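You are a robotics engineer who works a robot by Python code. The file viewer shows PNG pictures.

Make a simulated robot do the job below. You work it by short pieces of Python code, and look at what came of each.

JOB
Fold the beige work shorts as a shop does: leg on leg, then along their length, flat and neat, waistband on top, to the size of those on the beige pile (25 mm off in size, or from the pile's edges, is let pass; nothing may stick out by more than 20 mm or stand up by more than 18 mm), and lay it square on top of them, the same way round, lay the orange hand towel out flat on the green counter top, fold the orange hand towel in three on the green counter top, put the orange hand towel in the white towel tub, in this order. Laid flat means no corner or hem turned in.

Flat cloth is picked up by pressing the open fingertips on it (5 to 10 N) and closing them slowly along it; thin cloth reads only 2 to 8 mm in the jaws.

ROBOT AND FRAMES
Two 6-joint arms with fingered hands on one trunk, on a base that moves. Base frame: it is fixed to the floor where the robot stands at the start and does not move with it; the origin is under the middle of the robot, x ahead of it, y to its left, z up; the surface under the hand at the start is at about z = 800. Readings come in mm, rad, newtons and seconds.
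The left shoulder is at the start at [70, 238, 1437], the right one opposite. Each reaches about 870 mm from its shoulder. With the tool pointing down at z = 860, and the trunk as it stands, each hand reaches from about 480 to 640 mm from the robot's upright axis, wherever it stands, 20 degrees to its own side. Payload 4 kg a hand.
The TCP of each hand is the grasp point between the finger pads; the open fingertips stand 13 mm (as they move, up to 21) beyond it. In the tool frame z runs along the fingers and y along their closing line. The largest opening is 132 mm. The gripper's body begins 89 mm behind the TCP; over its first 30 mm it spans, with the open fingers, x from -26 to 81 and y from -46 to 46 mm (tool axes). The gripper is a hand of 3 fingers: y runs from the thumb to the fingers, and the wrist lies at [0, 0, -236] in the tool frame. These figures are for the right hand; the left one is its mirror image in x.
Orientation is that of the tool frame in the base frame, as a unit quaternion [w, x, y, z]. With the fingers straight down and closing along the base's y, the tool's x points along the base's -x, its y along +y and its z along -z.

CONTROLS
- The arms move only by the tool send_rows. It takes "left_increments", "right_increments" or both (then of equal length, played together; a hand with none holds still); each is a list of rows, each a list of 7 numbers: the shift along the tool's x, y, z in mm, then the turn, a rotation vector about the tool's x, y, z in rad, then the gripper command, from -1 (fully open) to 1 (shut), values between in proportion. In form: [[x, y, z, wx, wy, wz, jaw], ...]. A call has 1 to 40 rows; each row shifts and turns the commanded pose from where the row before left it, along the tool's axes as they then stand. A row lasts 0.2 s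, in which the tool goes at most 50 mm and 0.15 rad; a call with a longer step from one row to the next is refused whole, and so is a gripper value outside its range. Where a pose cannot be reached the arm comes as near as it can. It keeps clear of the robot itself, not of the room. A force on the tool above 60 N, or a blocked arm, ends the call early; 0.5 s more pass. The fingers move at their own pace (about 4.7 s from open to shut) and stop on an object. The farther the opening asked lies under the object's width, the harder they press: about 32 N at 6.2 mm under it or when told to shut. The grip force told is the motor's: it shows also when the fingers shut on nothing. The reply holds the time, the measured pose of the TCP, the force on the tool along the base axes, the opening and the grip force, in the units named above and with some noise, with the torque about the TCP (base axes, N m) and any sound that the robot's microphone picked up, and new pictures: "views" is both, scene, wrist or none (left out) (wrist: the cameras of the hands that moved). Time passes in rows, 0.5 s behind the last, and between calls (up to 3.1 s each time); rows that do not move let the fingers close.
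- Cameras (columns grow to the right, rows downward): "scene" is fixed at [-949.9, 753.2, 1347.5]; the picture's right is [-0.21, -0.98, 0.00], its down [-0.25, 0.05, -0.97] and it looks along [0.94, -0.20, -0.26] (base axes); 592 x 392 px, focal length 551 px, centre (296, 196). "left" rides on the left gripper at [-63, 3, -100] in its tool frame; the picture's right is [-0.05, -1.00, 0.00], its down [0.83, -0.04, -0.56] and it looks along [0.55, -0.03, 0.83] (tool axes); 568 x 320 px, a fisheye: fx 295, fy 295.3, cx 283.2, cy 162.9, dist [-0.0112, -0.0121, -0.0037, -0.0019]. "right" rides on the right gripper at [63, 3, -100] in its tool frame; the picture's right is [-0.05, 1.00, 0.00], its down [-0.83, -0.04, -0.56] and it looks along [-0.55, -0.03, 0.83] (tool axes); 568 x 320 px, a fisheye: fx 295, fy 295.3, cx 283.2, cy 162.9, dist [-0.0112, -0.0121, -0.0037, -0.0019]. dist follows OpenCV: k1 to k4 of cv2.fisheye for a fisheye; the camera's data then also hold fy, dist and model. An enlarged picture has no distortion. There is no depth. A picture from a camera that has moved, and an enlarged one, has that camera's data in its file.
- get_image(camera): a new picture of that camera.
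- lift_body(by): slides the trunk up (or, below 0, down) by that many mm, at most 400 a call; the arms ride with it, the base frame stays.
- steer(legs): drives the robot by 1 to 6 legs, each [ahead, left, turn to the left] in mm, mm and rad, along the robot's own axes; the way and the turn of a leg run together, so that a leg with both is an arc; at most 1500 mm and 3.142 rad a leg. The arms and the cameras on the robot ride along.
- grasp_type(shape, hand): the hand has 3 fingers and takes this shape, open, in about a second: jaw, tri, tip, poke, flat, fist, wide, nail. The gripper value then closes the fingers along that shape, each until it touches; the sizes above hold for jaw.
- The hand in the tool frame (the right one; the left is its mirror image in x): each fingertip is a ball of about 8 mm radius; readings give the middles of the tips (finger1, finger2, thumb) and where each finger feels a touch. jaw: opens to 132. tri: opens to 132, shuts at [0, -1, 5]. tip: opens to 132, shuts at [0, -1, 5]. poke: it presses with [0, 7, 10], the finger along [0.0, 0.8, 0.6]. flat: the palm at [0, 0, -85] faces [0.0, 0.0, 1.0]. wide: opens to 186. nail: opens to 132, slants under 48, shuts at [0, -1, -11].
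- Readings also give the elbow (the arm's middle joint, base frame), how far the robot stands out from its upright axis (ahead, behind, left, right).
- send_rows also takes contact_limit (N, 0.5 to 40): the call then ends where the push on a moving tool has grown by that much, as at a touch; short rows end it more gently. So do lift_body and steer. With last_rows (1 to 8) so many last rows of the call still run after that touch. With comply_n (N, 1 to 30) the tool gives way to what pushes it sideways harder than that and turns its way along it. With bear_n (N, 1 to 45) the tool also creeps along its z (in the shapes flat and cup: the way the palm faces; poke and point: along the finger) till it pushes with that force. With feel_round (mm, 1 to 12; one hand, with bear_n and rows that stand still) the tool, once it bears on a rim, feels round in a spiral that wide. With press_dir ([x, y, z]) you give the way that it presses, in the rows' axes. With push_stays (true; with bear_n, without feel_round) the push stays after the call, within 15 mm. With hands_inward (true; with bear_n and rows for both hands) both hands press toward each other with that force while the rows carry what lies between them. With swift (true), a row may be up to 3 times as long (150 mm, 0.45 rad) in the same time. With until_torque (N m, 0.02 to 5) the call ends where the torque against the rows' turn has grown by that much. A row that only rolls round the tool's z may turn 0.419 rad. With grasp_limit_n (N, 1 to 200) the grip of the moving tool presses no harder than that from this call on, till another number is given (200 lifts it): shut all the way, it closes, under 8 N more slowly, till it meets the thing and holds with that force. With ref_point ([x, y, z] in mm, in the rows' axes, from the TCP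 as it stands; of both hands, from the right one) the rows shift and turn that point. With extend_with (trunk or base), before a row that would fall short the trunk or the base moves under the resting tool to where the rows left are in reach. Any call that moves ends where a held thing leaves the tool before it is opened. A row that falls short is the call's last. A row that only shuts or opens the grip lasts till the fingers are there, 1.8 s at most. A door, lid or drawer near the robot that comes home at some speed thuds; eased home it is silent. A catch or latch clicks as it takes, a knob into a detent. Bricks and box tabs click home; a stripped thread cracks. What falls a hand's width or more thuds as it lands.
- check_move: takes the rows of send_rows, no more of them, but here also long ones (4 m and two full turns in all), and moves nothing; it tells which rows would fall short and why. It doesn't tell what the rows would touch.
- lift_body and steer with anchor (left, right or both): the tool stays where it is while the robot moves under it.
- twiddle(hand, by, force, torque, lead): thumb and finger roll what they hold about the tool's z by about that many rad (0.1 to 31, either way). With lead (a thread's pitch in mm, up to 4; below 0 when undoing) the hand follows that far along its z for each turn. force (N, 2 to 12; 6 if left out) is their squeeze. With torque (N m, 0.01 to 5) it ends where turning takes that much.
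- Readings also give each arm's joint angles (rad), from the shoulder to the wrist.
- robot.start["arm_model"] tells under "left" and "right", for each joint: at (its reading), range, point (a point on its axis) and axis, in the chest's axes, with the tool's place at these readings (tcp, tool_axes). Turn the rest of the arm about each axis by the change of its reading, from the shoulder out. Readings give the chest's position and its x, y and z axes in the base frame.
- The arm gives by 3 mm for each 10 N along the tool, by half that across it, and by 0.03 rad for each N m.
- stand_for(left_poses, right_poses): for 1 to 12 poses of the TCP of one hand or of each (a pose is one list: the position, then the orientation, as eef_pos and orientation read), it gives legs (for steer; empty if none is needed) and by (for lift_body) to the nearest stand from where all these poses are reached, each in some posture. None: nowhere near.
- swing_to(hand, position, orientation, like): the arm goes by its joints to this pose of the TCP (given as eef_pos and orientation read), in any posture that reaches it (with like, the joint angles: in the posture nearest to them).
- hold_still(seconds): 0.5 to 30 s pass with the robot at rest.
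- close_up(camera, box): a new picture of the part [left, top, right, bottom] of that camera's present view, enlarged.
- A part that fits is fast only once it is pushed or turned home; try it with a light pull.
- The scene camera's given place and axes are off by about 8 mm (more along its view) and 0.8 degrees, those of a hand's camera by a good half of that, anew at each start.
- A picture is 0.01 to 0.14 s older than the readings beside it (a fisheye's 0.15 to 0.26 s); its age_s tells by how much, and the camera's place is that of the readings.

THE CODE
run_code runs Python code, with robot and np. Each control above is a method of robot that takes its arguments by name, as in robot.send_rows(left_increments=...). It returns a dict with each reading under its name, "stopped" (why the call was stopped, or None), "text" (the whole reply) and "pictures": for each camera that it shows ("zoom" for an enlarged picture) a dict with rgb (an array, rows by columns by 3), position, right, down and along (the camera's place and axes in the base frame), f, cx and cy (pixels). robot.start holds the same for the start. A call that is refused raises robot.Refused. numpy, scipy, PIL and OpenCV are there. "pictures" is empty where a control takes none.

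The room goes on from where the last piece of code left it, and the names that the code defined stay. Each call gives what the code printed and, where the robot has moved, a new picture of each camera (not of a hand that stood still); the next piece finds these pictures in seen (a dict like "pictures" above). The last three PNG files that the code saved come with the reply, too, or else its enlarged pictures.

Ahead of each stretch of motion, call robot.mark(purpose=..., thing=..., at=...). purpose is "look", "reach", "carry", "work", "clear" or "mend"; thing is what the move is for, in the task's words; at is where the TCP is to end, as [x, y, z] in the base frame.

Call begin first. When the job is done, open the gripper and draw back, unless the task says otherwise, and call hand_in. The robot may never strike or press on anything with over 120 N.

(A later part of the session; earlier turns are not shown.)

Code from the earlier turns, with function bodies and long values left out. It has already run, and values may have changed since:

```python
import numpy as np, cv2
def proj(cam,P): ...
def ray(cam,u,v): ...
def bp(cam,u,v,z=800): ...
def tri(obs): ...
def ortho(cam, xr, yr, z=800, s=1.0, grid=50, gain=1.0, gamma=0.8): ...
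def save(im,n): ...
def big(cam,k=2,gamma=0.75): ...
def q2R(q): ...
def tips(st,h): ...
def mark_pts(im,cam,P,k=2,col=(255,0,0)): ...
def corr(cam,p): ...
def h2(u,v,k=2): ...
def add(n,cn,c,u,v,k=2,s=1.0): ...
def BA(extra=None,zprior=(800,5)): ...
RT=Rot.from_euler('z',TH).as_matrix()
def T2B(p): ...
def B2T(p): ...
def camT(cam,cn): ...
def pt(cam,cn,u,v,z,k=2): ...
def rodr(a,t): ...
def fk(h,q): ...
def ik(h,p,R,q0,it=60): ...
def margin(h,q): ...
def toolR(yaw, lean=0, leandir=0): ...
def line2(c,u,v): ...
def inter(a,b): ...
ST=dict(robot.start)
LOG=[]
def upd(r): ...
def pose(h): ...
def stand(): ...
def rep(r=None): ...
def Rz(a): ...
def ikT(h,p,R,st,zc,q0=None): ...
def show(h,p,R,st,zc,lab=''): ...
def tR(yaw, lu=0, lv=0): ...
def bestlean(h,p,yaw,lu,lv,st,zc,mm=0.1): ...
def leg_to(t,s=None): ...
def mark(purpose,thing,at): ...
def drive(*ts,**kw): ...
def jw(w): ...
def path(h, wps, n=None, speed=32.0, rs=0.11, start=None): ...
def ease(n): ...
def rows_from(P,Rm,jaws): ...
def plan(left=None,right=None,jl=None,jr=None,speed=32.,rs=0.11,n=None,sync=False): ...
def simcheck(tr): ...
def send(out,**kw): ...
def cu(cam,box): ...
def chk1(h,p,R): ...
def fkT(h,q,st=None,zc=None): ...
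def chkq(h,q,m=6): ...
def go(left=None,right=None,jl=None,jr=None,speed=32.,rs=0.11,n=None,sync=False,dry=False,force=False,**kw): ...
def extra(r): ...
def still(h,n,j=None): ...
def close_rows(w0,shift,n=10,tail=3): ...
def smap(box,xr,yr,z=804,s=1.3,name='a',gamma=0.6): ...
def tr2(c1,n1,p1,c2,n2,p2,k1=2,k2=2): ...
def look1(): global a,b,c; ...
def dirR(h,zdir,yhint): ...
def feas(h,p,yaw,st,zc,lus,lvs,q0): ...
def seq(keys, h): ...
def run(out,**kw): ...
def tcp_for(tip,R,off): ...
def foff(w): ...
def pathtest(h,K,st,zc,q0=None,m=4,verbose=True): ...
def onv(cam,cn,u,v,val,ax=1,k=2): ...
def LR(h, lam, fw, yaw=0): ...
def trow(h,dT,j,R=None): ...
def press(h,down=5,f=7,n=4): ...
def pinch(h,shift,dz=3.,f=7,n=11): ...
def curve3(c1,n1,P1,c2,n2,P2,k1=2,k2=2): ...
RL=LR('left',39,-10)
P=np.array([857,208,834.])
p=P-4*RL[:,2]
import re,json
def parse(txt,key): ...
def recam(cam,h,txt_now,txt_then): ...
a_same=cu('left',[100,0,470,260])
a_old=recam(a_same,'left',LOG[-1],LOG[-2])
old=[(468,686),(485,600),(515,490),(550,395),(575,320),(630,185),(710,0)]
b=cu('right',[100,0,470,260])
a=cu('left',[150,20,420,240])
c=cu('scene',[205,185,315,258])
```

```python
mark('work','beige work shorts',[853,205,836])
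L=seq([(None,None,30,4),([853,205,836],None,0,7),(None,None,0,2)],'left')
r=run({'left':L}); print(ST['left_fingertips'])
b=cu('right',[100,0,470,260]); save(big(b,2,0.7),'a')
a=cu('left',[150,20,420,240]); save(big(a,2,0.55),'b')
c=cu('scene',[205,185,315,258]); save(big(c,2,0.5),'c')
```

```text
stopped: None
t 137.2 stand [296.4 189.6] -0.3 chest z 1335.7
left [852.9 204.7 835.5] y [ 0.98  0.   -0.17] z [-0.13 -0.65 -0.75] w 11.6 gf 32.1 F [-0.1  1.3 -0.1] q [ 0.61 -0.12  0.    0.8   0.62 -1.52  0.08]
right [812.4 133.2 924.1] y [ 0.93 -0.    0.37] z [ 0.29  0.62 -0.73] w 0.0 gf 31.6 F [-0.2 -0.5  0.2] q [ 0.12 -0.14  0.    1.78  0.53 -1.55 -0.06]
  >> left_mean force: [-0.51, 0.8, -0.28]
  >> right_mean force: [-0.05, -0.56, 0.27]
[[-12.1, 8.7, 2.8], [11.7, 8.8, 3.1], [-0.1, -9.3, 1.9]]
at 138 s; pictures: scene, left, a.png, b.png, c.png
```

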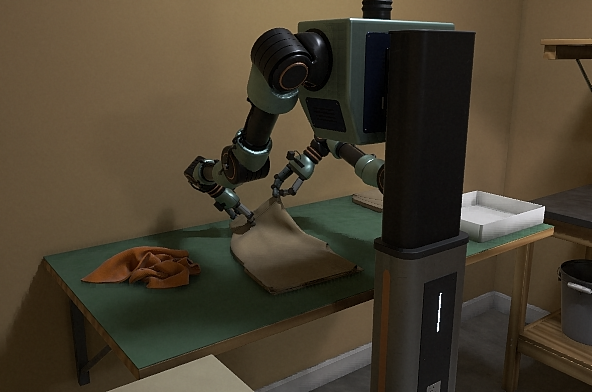

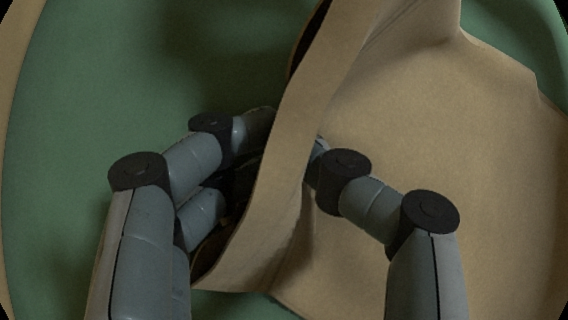

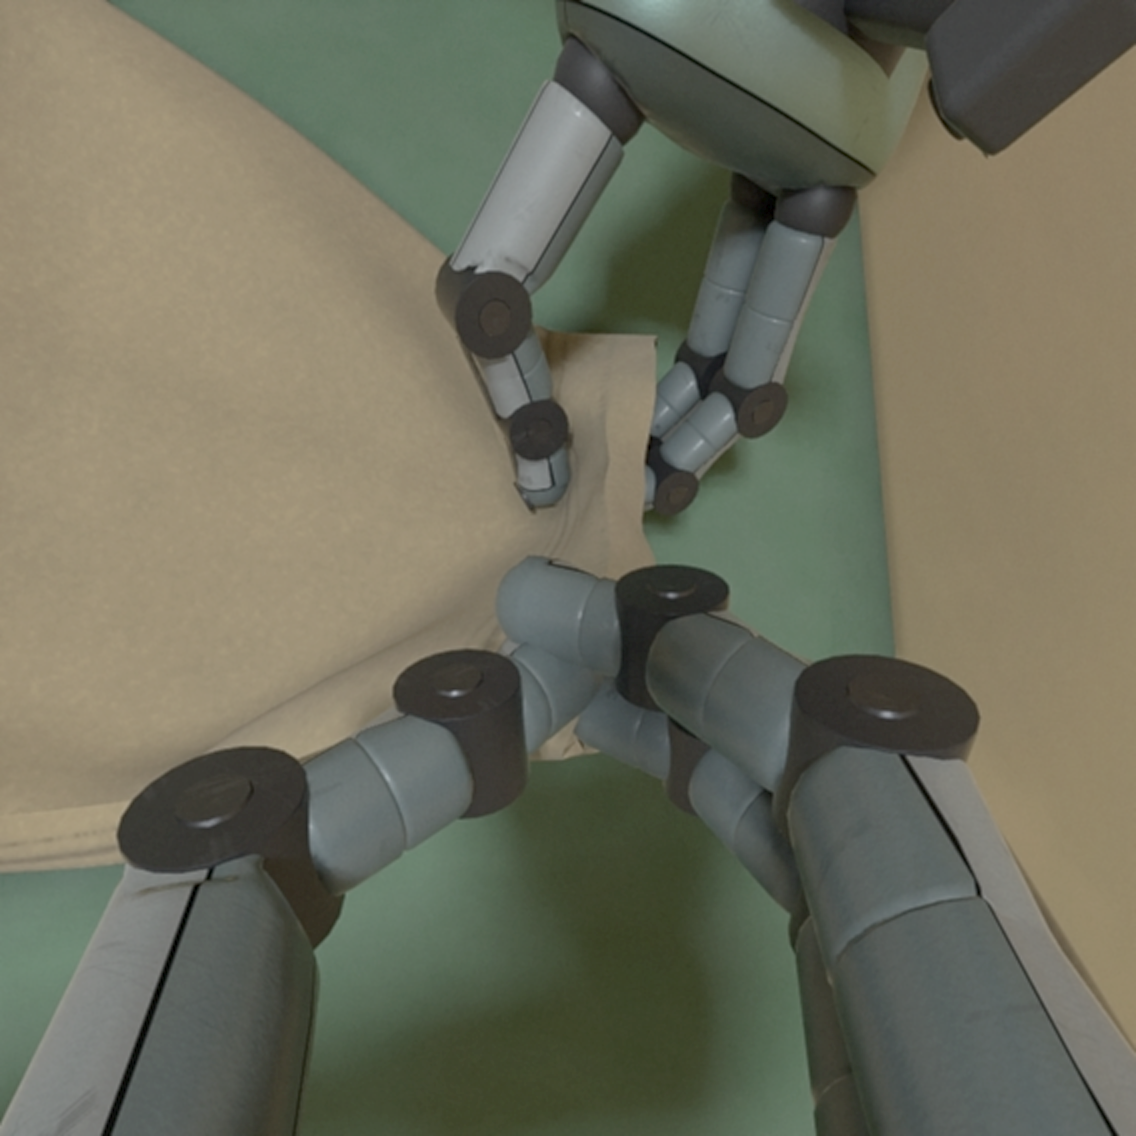

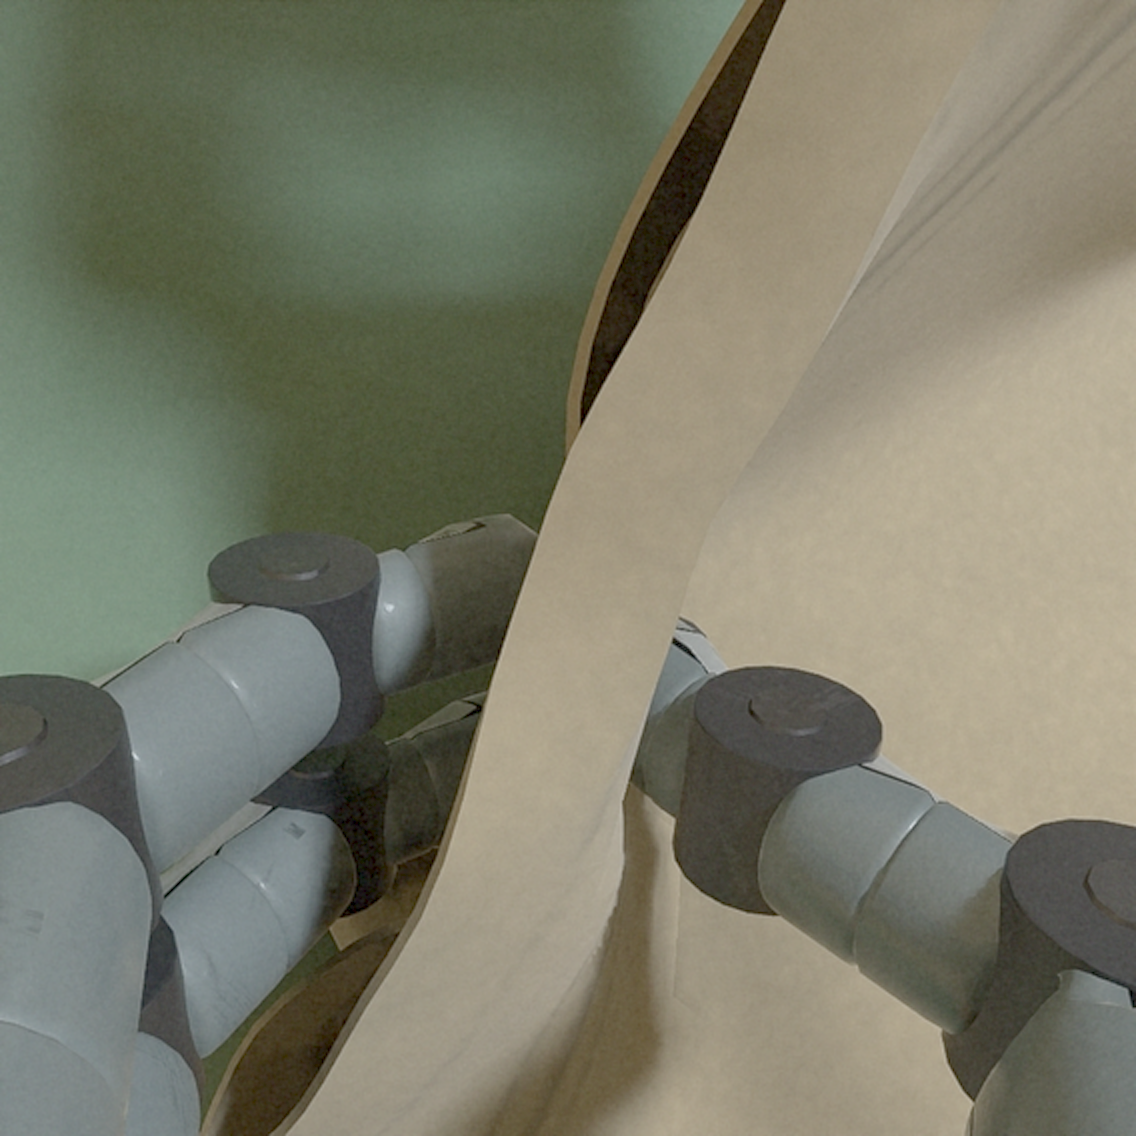

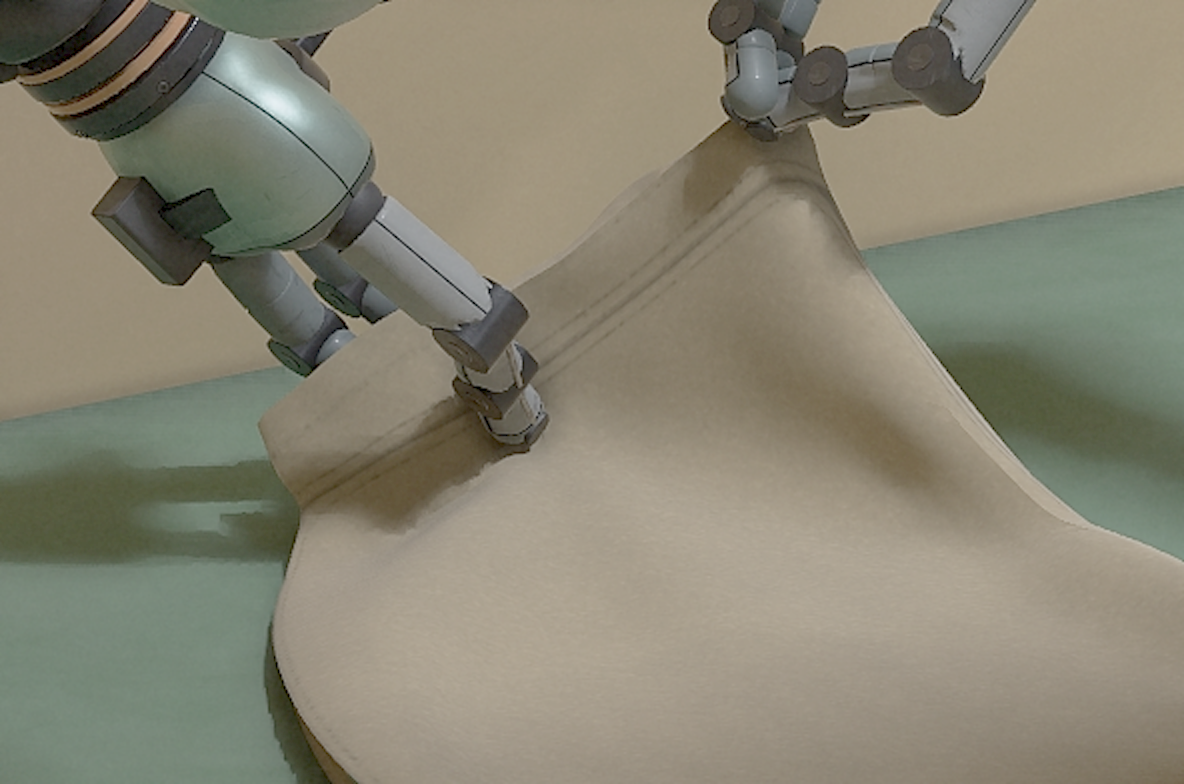

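```python
mark('work','beige work shorts',[830,212,872])
r=go(left=[([830,212,872],LR('left',38,0))],right=[([815,124,915],LR('right',38,20))],speed=9,views='none')
b=cu('left',[130,100,400,320]); save(big(b,2,0.5),'a')
a=cu('left',[150,0,420,200]); save(big(a,2,0.55),'b')
c=cu('scene',[205,185,315,258]); save(big(c,2,0.5),'c')
```

```text
left rows 6 worst err 0.0 min marg 0.00 max dq 0.14 end q [ 0.39 -0.15  0.    1.27  0.53 -1.62  0.1 ]
right rows 6 worst err 0.0 min marg 0.02 max dq 0.01 end q [ 0.15 -0.1   0.    1.71  0.57 -1.54 -0.05]
stopped: None
t 140.0 stand [296.4 189.6] -0.3 chest z 1335.7
left [829.7 212.3 872.3] y [1.   0.01 0.  ] z [ 0.01 -0.62 -0.79] w 11.3 gf 32.1 F [ 0.3  0.5 -0.7] q [ 0.37 -0.15  0.    1.32  0.52 -1.63  0.11]
right [815.3 124.  915.3] y [0.94 0.   0.35] z [ 0.27  0.61 -0.74] w 0.0 gf 31.7 F [-0.5 -0.6  1. ] q [ 0.14 -0.1   0.    1.74  0.56 -1.55 -0.05]
at 140 s; pictures: scene, right, left, a.png, b.png, c.png
```

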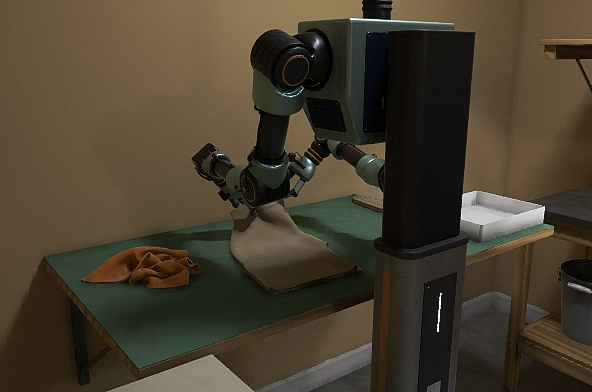

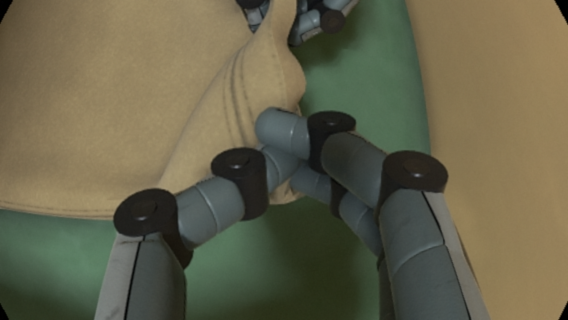

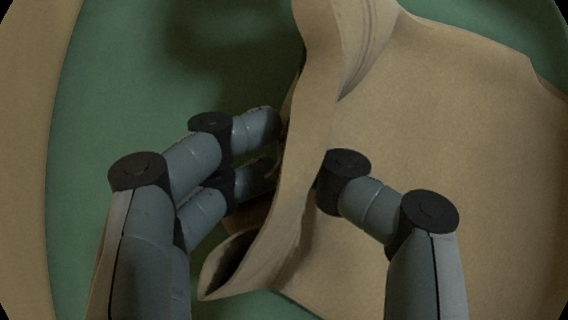

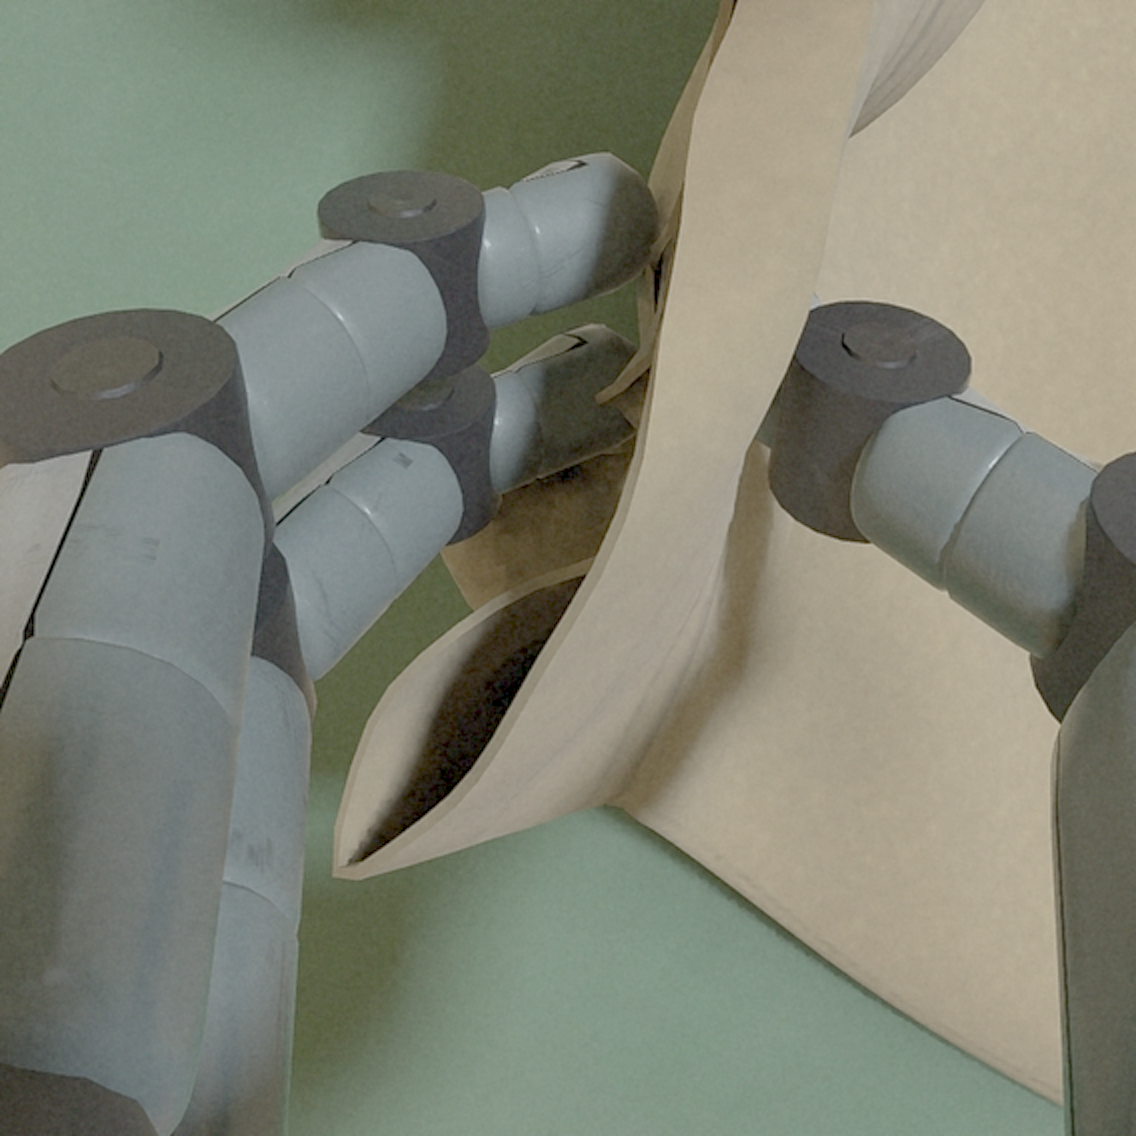

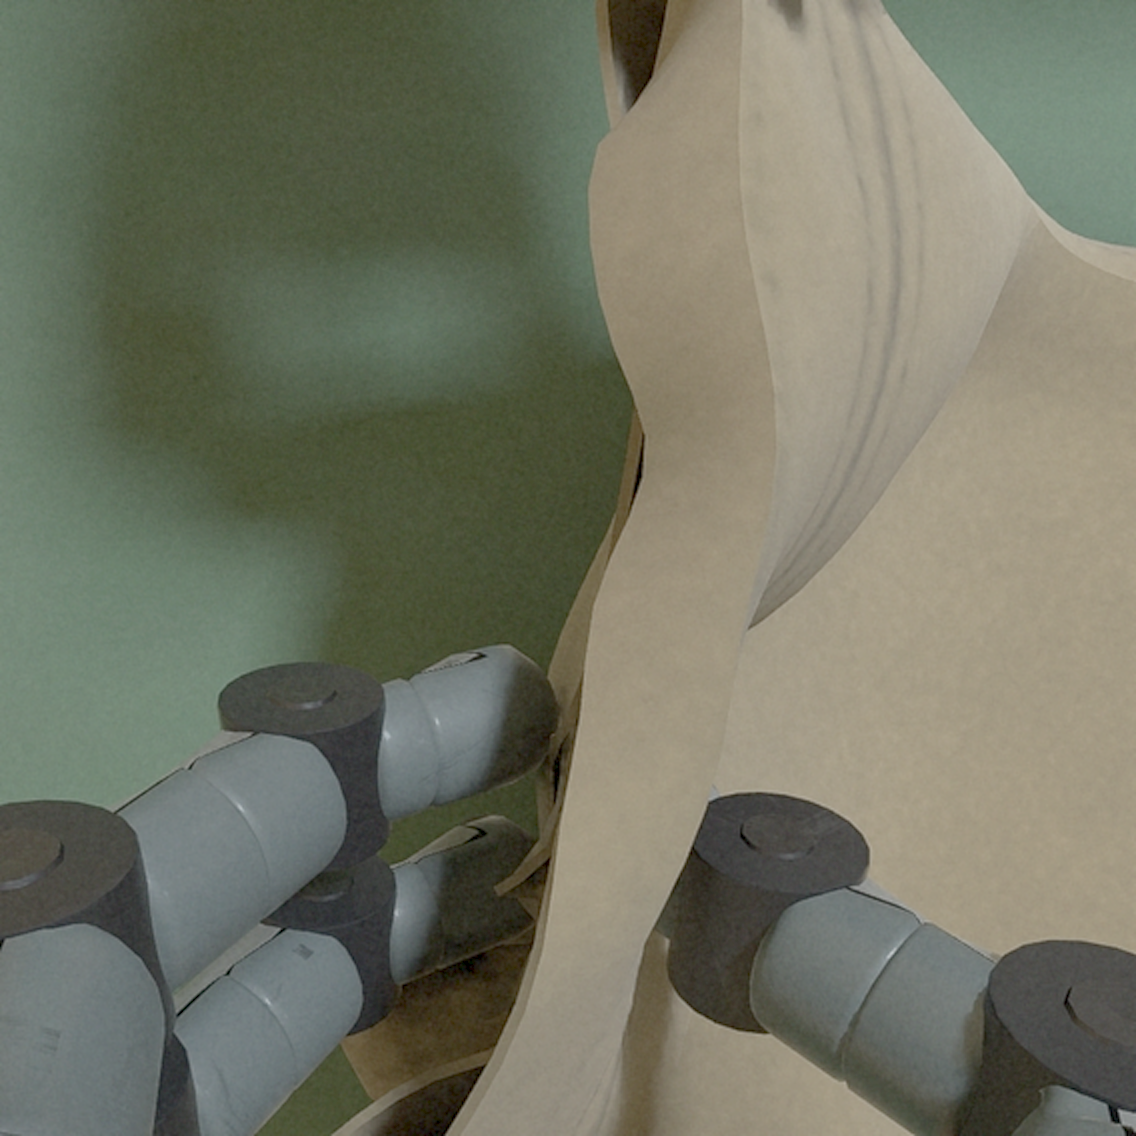

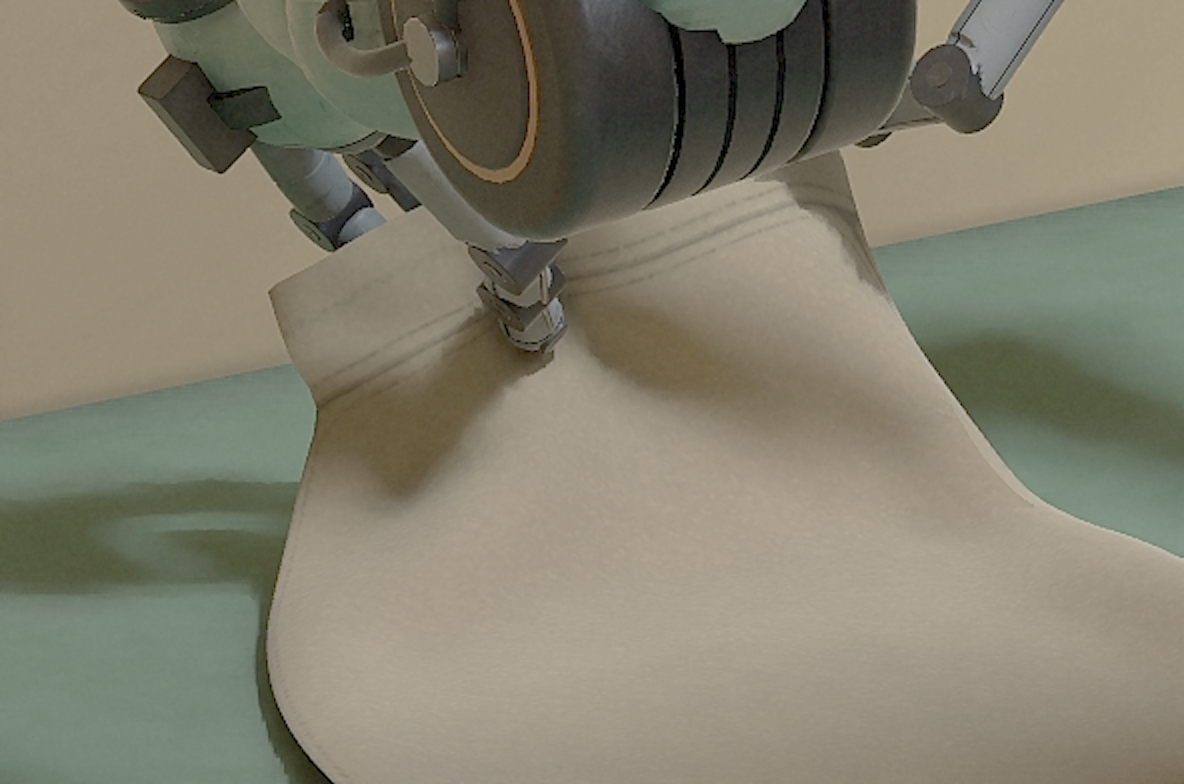

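```python
mark('clear','beige work shorts',[790,20,960])
R_=seq([([822,120,903],None,0,2),(None,None,14,2),([822,112,908],None,40,5),([812,85,935],LR('right',34,18),44,2),([790,20,960],LR('right',20,15),44,3)],'right')
r=run({'right':R_},views='none')
mark('work','beige work shorts',[830,212,872])
r=drive([245,-15,0],anchor='left'); extra(r)
c=cu('scene',[200,170,380,308]); save(big(c,2,0.5),'a')
b=cu('left',[100,0,470,320]); save(big(b,2,0.6),'b')
```

```text
stopped: None
t 144.2 stand [296.4 189.6] -0.3 chest z 1335.7
left [829.8 211.7 872.6] y [1.   0.01 0.  ] z [ 0.01 -0.62 -0.79] w 11.3 gf 32.4 F [-0.1  0.7 -0.8] q [ 0.37 -0.15  0.    1.32  0.52 -1.63  0.11]
right [789.7  19.2 960.3] y [ 0.97 -0.01  0.26] z [ 0.25  0.34 -0.91] w 42.6 gf 0.0 F [-0.6 -0.5  0.4] q [ 0.17  0.04  0.    1.99  0.42 -1.87  0.13]
stopped: None
t 149.0 stand [243.7 -13.7] -0.1 chest z 1335.7
left [830.7 212.4 872. ] y [ 1.  0. -0.] z [ 0.   -0.62 -0.79] w 11.3 gf 32.0 F [ 0.3  0.5 -0.9] q [ 0.61  0.26  0.    0.92  0.87 -1.64 -0.14]
right [ 739.2 -181.7  960.1] y [ 0.97 -0.    0.26] z [ 0.25  0.35 -0.91] w 42.6 gf 0.1 F [-0.5 -0.4  0.6] q [ 0.17  0.04  0.    1.99  0.42 -1.87  0.13]
at 149 s; pictures: scene, right, a.png, b.png
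```

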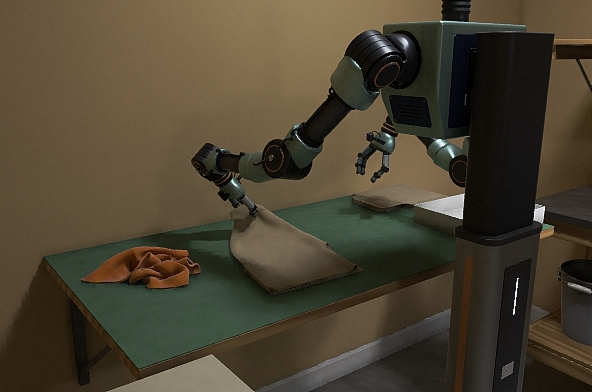

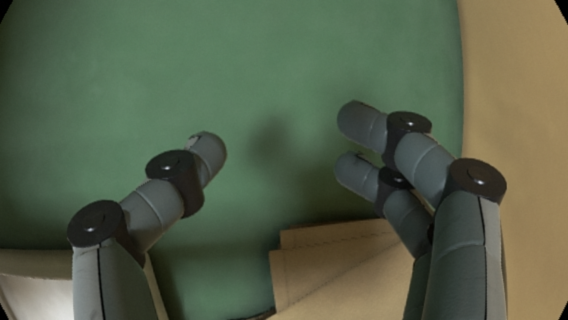

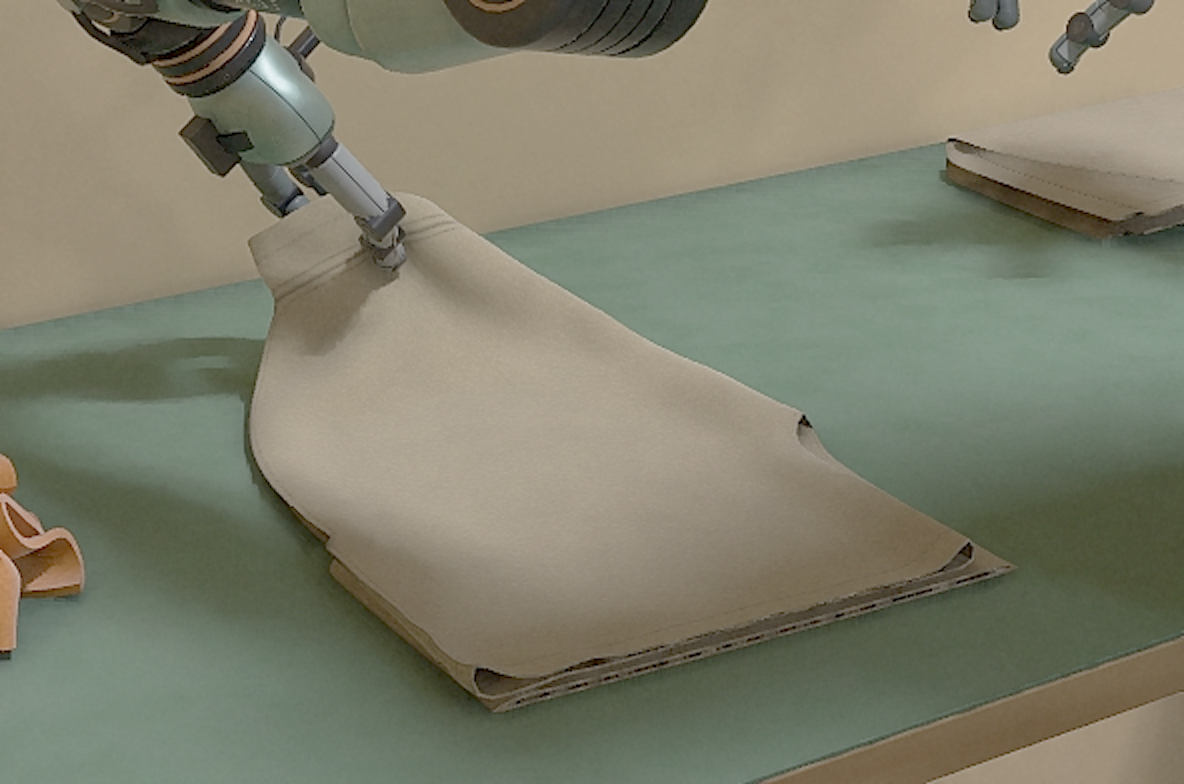

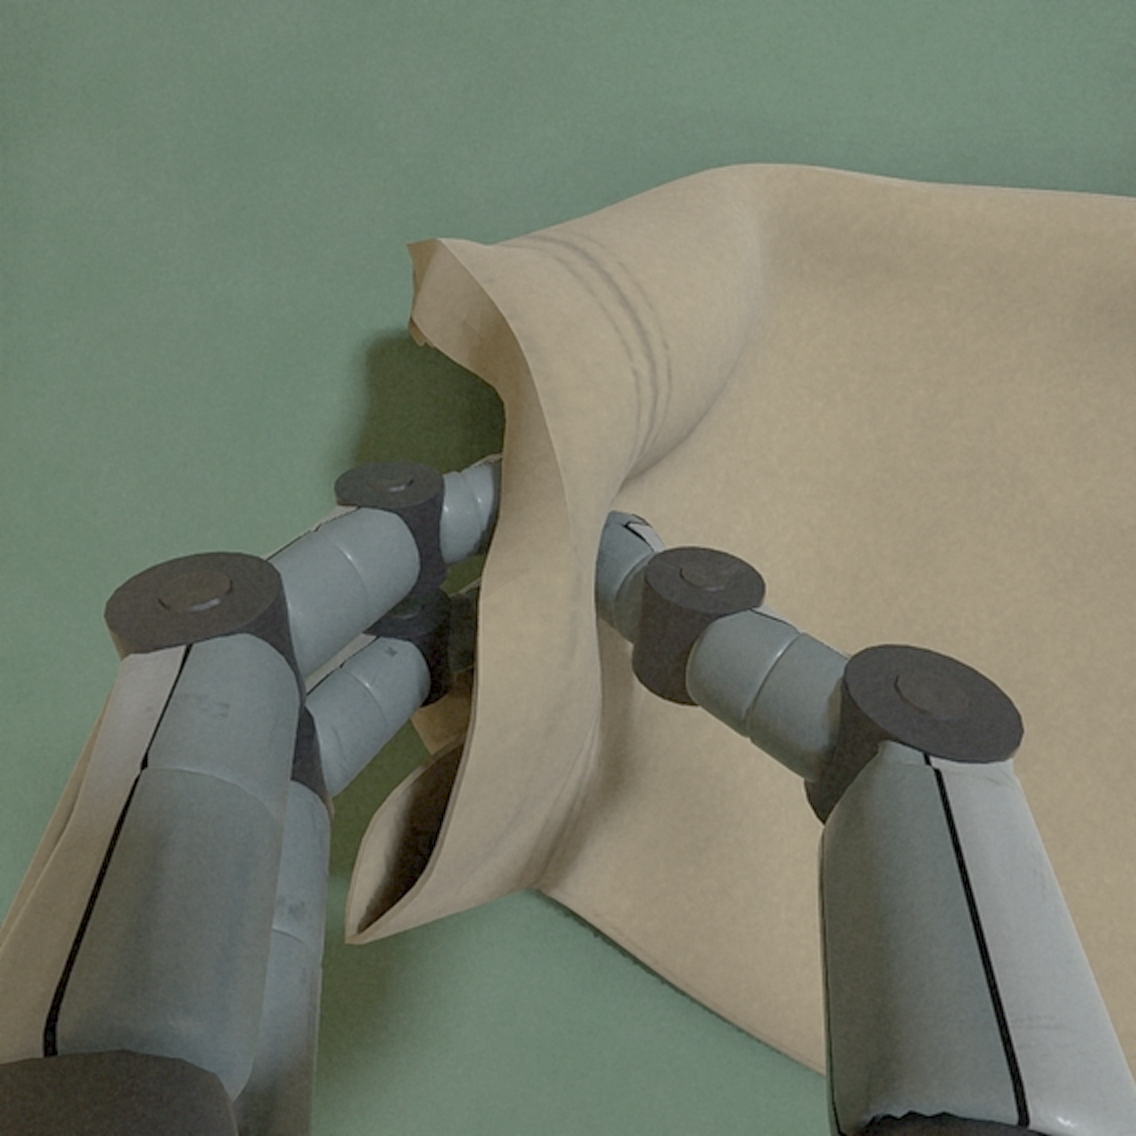

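```python
mark('work','beige work shorts',[715,218,940])
r=go(left=[([785,216,890],LR('left',24,10)),([715,218,940],LR('left',10,25))],speed=12,rs=0.07,views='none')
r=drive([75,-15,0],anchor='left'); extra(r)
c=cu('scene',[200,160,390,308]); save(big(c,2,0.5),'a')
b=cu('left',[100,0,470,320]); save(big(b,2,0.6),'b')
print(pathtest('left',[([715,218,940],LR('left',10,25)),([630,218,1015],LR('left',10,38)),([520,218,945],LR('left',10,40)),([400,218,838],LR('left',10,42))],stand(),1335.7))
```

```text
left rows 15 worst err 0.0 min marg 0.35 max dq 0.15 end q [-0.04  0.21  0.    2.13  0.36 -1.63  0.12]
stopped: None
t 152.5 stand [243.7 -13.5] -0.1 chest z 1335.7
left [714.  218.  940.6] y [0.91 0.   0.42] z [ 0.41 -0.18 -0.89] w 9.6 gf 32.1 F [ 0.2  0.4 -0.9] q [-0.06  0.22  0.    2.16  0.37 -1.64  0.14]
right [ 738.9 -181.5  960.4] y [ 0.97 -0.    0.26] z [ 0.25  0.35 -0.91] w 42.6 gf 0.0 F [-0.5 -0.4  0.2] q [ 0.18  0.04  0.    1.98  0.42 -1.87  0.13]
stopped: None
t 156.6 stand [ 80.2 -17.5] -0.4 chest z 1335.7
left [717.9 214.5 940. ] y [ 0.91 -0.    0.42] z [ 0.42 -0.18 -0.89] w 9.6 gf 32.5 F [ 0.1  0.  -0.8] q [ 0.44  0.1   0.    1.52  0.28 -1.52 -0.01]
right [ 571.6 -185.   960.1] y [ 0.97 -0.01  0.26] z [ 0.25  0.35 -0.91] w 42.6 gf 0.2 F [-0.2 -0.2  0.3] q [ 0.17  0.04  0.    1.99  0.42 -1.87  0.13]
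    [ 630  218 1015] [ 0.13  0.23  0.    2.1   0.37 -1.54  0.12] 0.0
    [520 218 945] [-0.36  0.33  0.    2.31  0.35 -1.2   0.18] 0.0
    [400 218 838] [-0.82  0.26  0.    2.2   0.29 -0.63  0.03] 0.0
(np.float64(0.0), np.float64(0.2), np.float64(1.51))
at 157 s; pictures: scene, right, left, a.png, b.png
```

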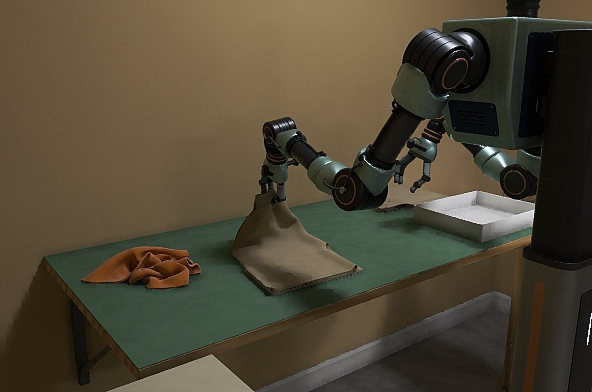

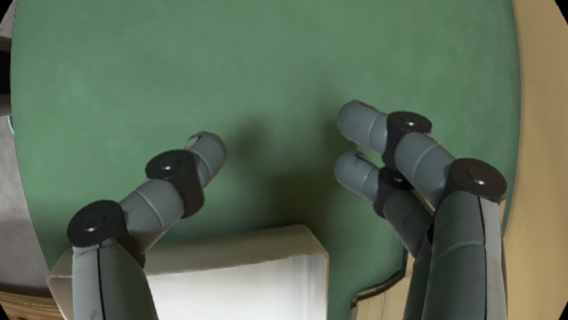

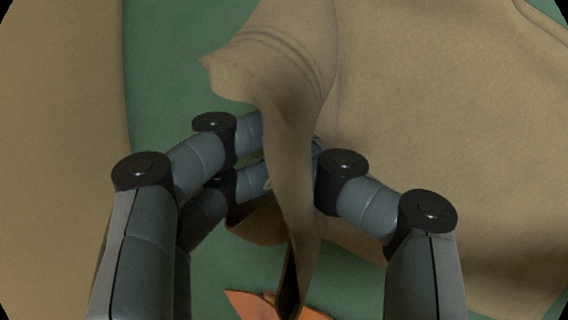

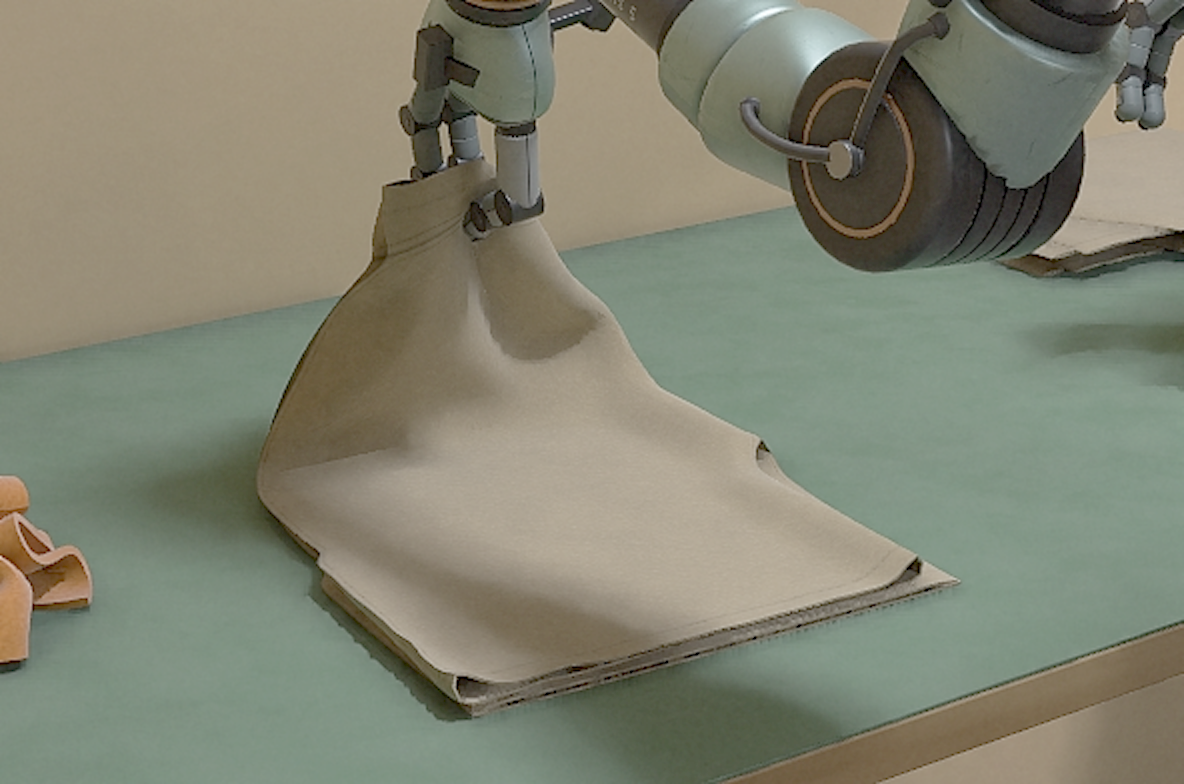

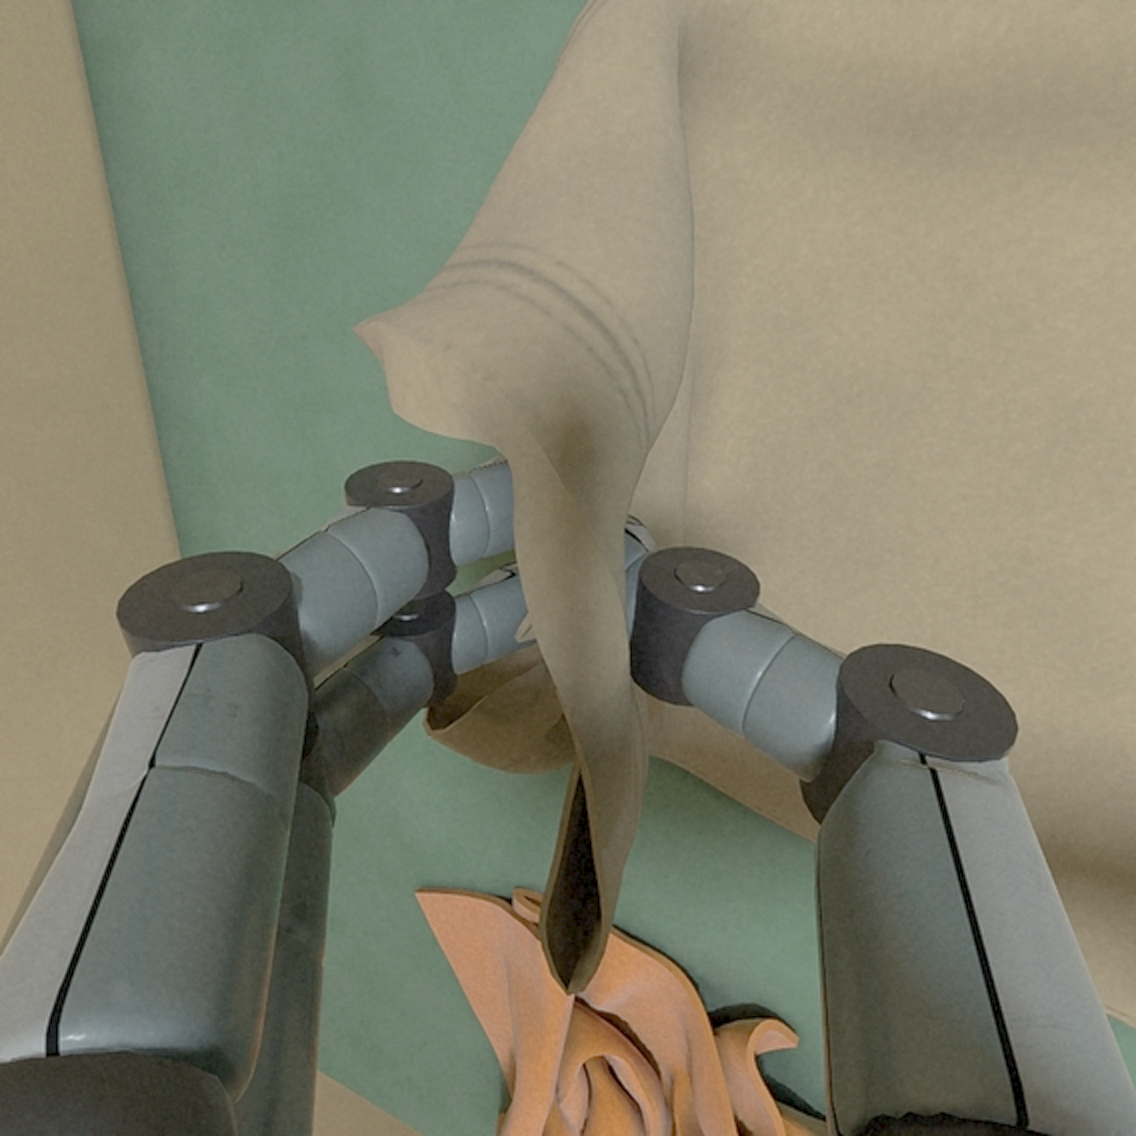

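```python
mark('work','beige work shorts',[545,216,965])
r=go(left=[([665,216,990],LR('left',10,32)),([615,216,1008],LR('left',10,38)),([545,216,965],LR('left',10,40))],speed=12,rs=0.07,views='wrist')
c=cu('scene',[200,150,400,308]); save(big(c,2,0.5),'a')
b=cu('left',[60,0,510,320]); save(big(b,2,0.6),'b')
```

```text
left rows 21 worst err 0.0 min marg 0.22 max dq 0.06 end q [-0.25  0.31  0.    2.3   0.36 -1.3   0.17]
stopped: None
t 161.2 stand [ 80.3 -17.6] -0.4 chest z 1335.7
left [544.6 216.3 964.8] y [ 0.77 -0.    0.64] z [ 0.63 -0.17 -0.76] w 9.3 gf 32.3 F [-0.1  0.4 -0.7] q [-0.25  0.29  0.    2.31  0.34 -1.31  0.16]
right [ 571.  -185.   960.4] y [ 0.97 -0.01  0.26] z [ 0.25  0.35 -0.91] w 42.6 gf 0.0 F [-0.2 -0.2  0.6] q [ 0.18  0.04  0.    1.98  0.42 -1.86  0.13]
at 162 s; pictures: scene, left, a.png, b.png
```

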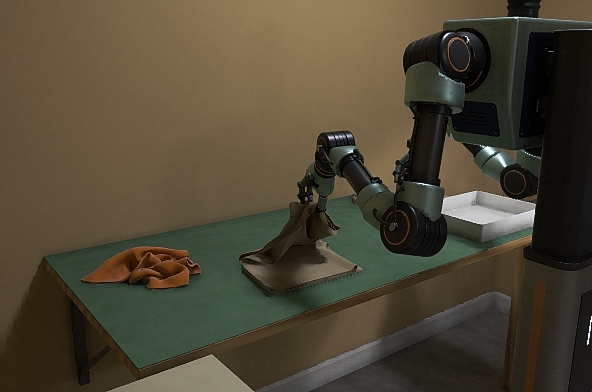

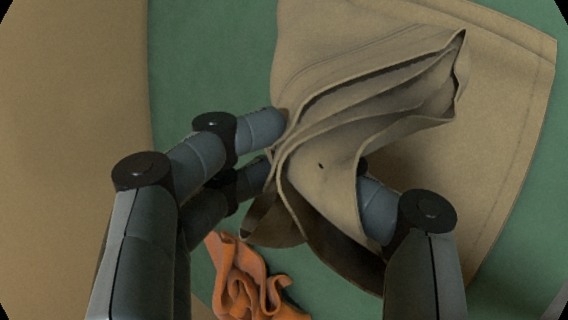

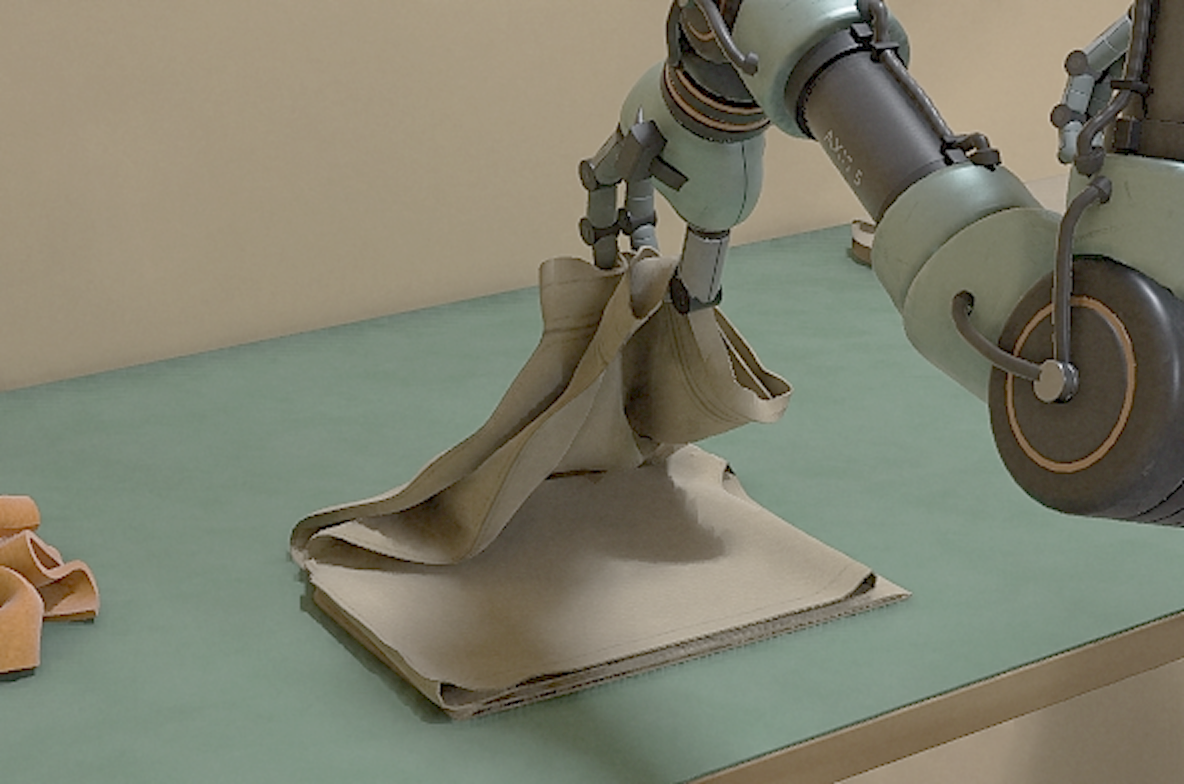

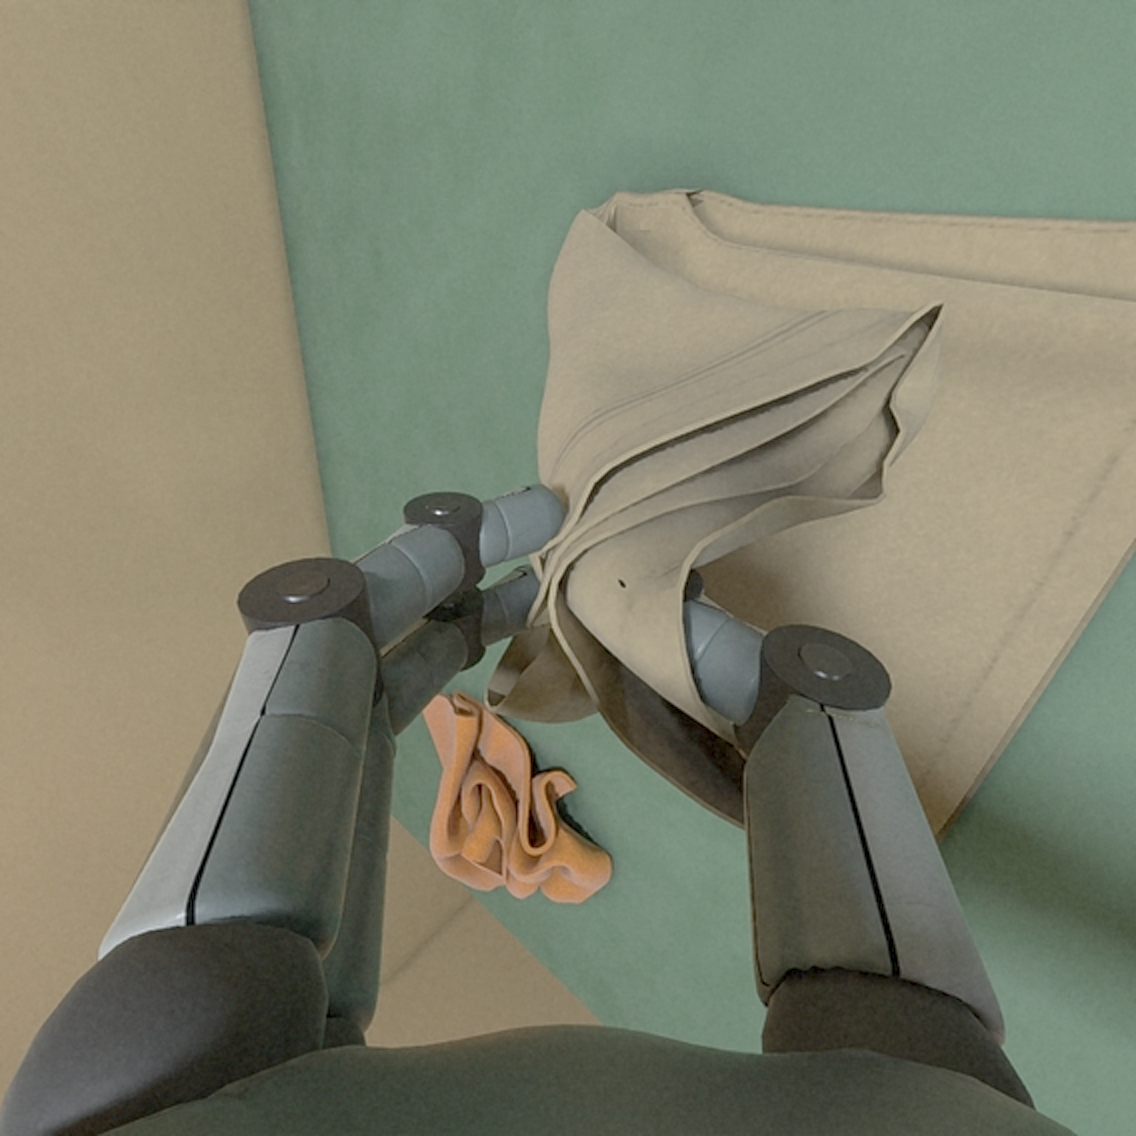

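```python
print(pose('left'), pose('right'), stand())
c=cu('scene',[200,130,420,310])
print(c.keys())
```

```text
(array([544.566, 216.294, 964.8  ]), array([[ 0.11 ,  0.767,  0.632],
       [ 0.985, -0.001, -0.171],
       [-0.13 ,  0.641, -0.756]])) (array([ 571.023, -184.983,  960.4  ]), array([[-0.085,  0.966,  0.246],
       [ 0.938, -0.005,  0.345],
       [ 0.335,  0.26 , -0.906]])) [ 80.33  -17.561  -0.007]
dict_keys(['position', 'right', 'down', 'along', 'f', 'cx', 'cy', 'age_s', 'rgb'])
at 162 s; pictures: 305_zoom.png
```

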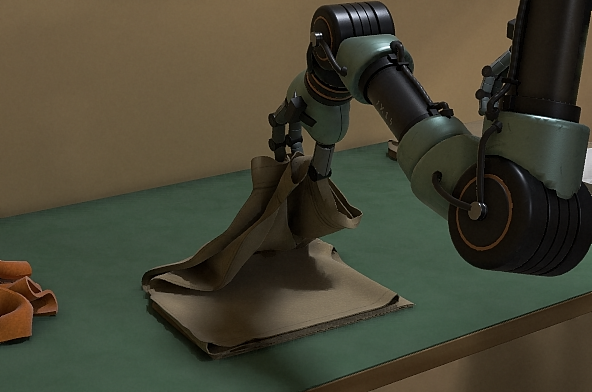

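```python
c=cu('scene',[240,180,380,300]); save(big(c,2,0.6),'a')
a=robot.get_image(camera='left')['pictures']['left']; save(big(a,2,0.7),'b')
b=robot.get_image(camera='right')['pictures']['right']; save(big(b,2,0.8),'c')
```

```text
at 162 s; pictures: a.png, b.png, c.png
```

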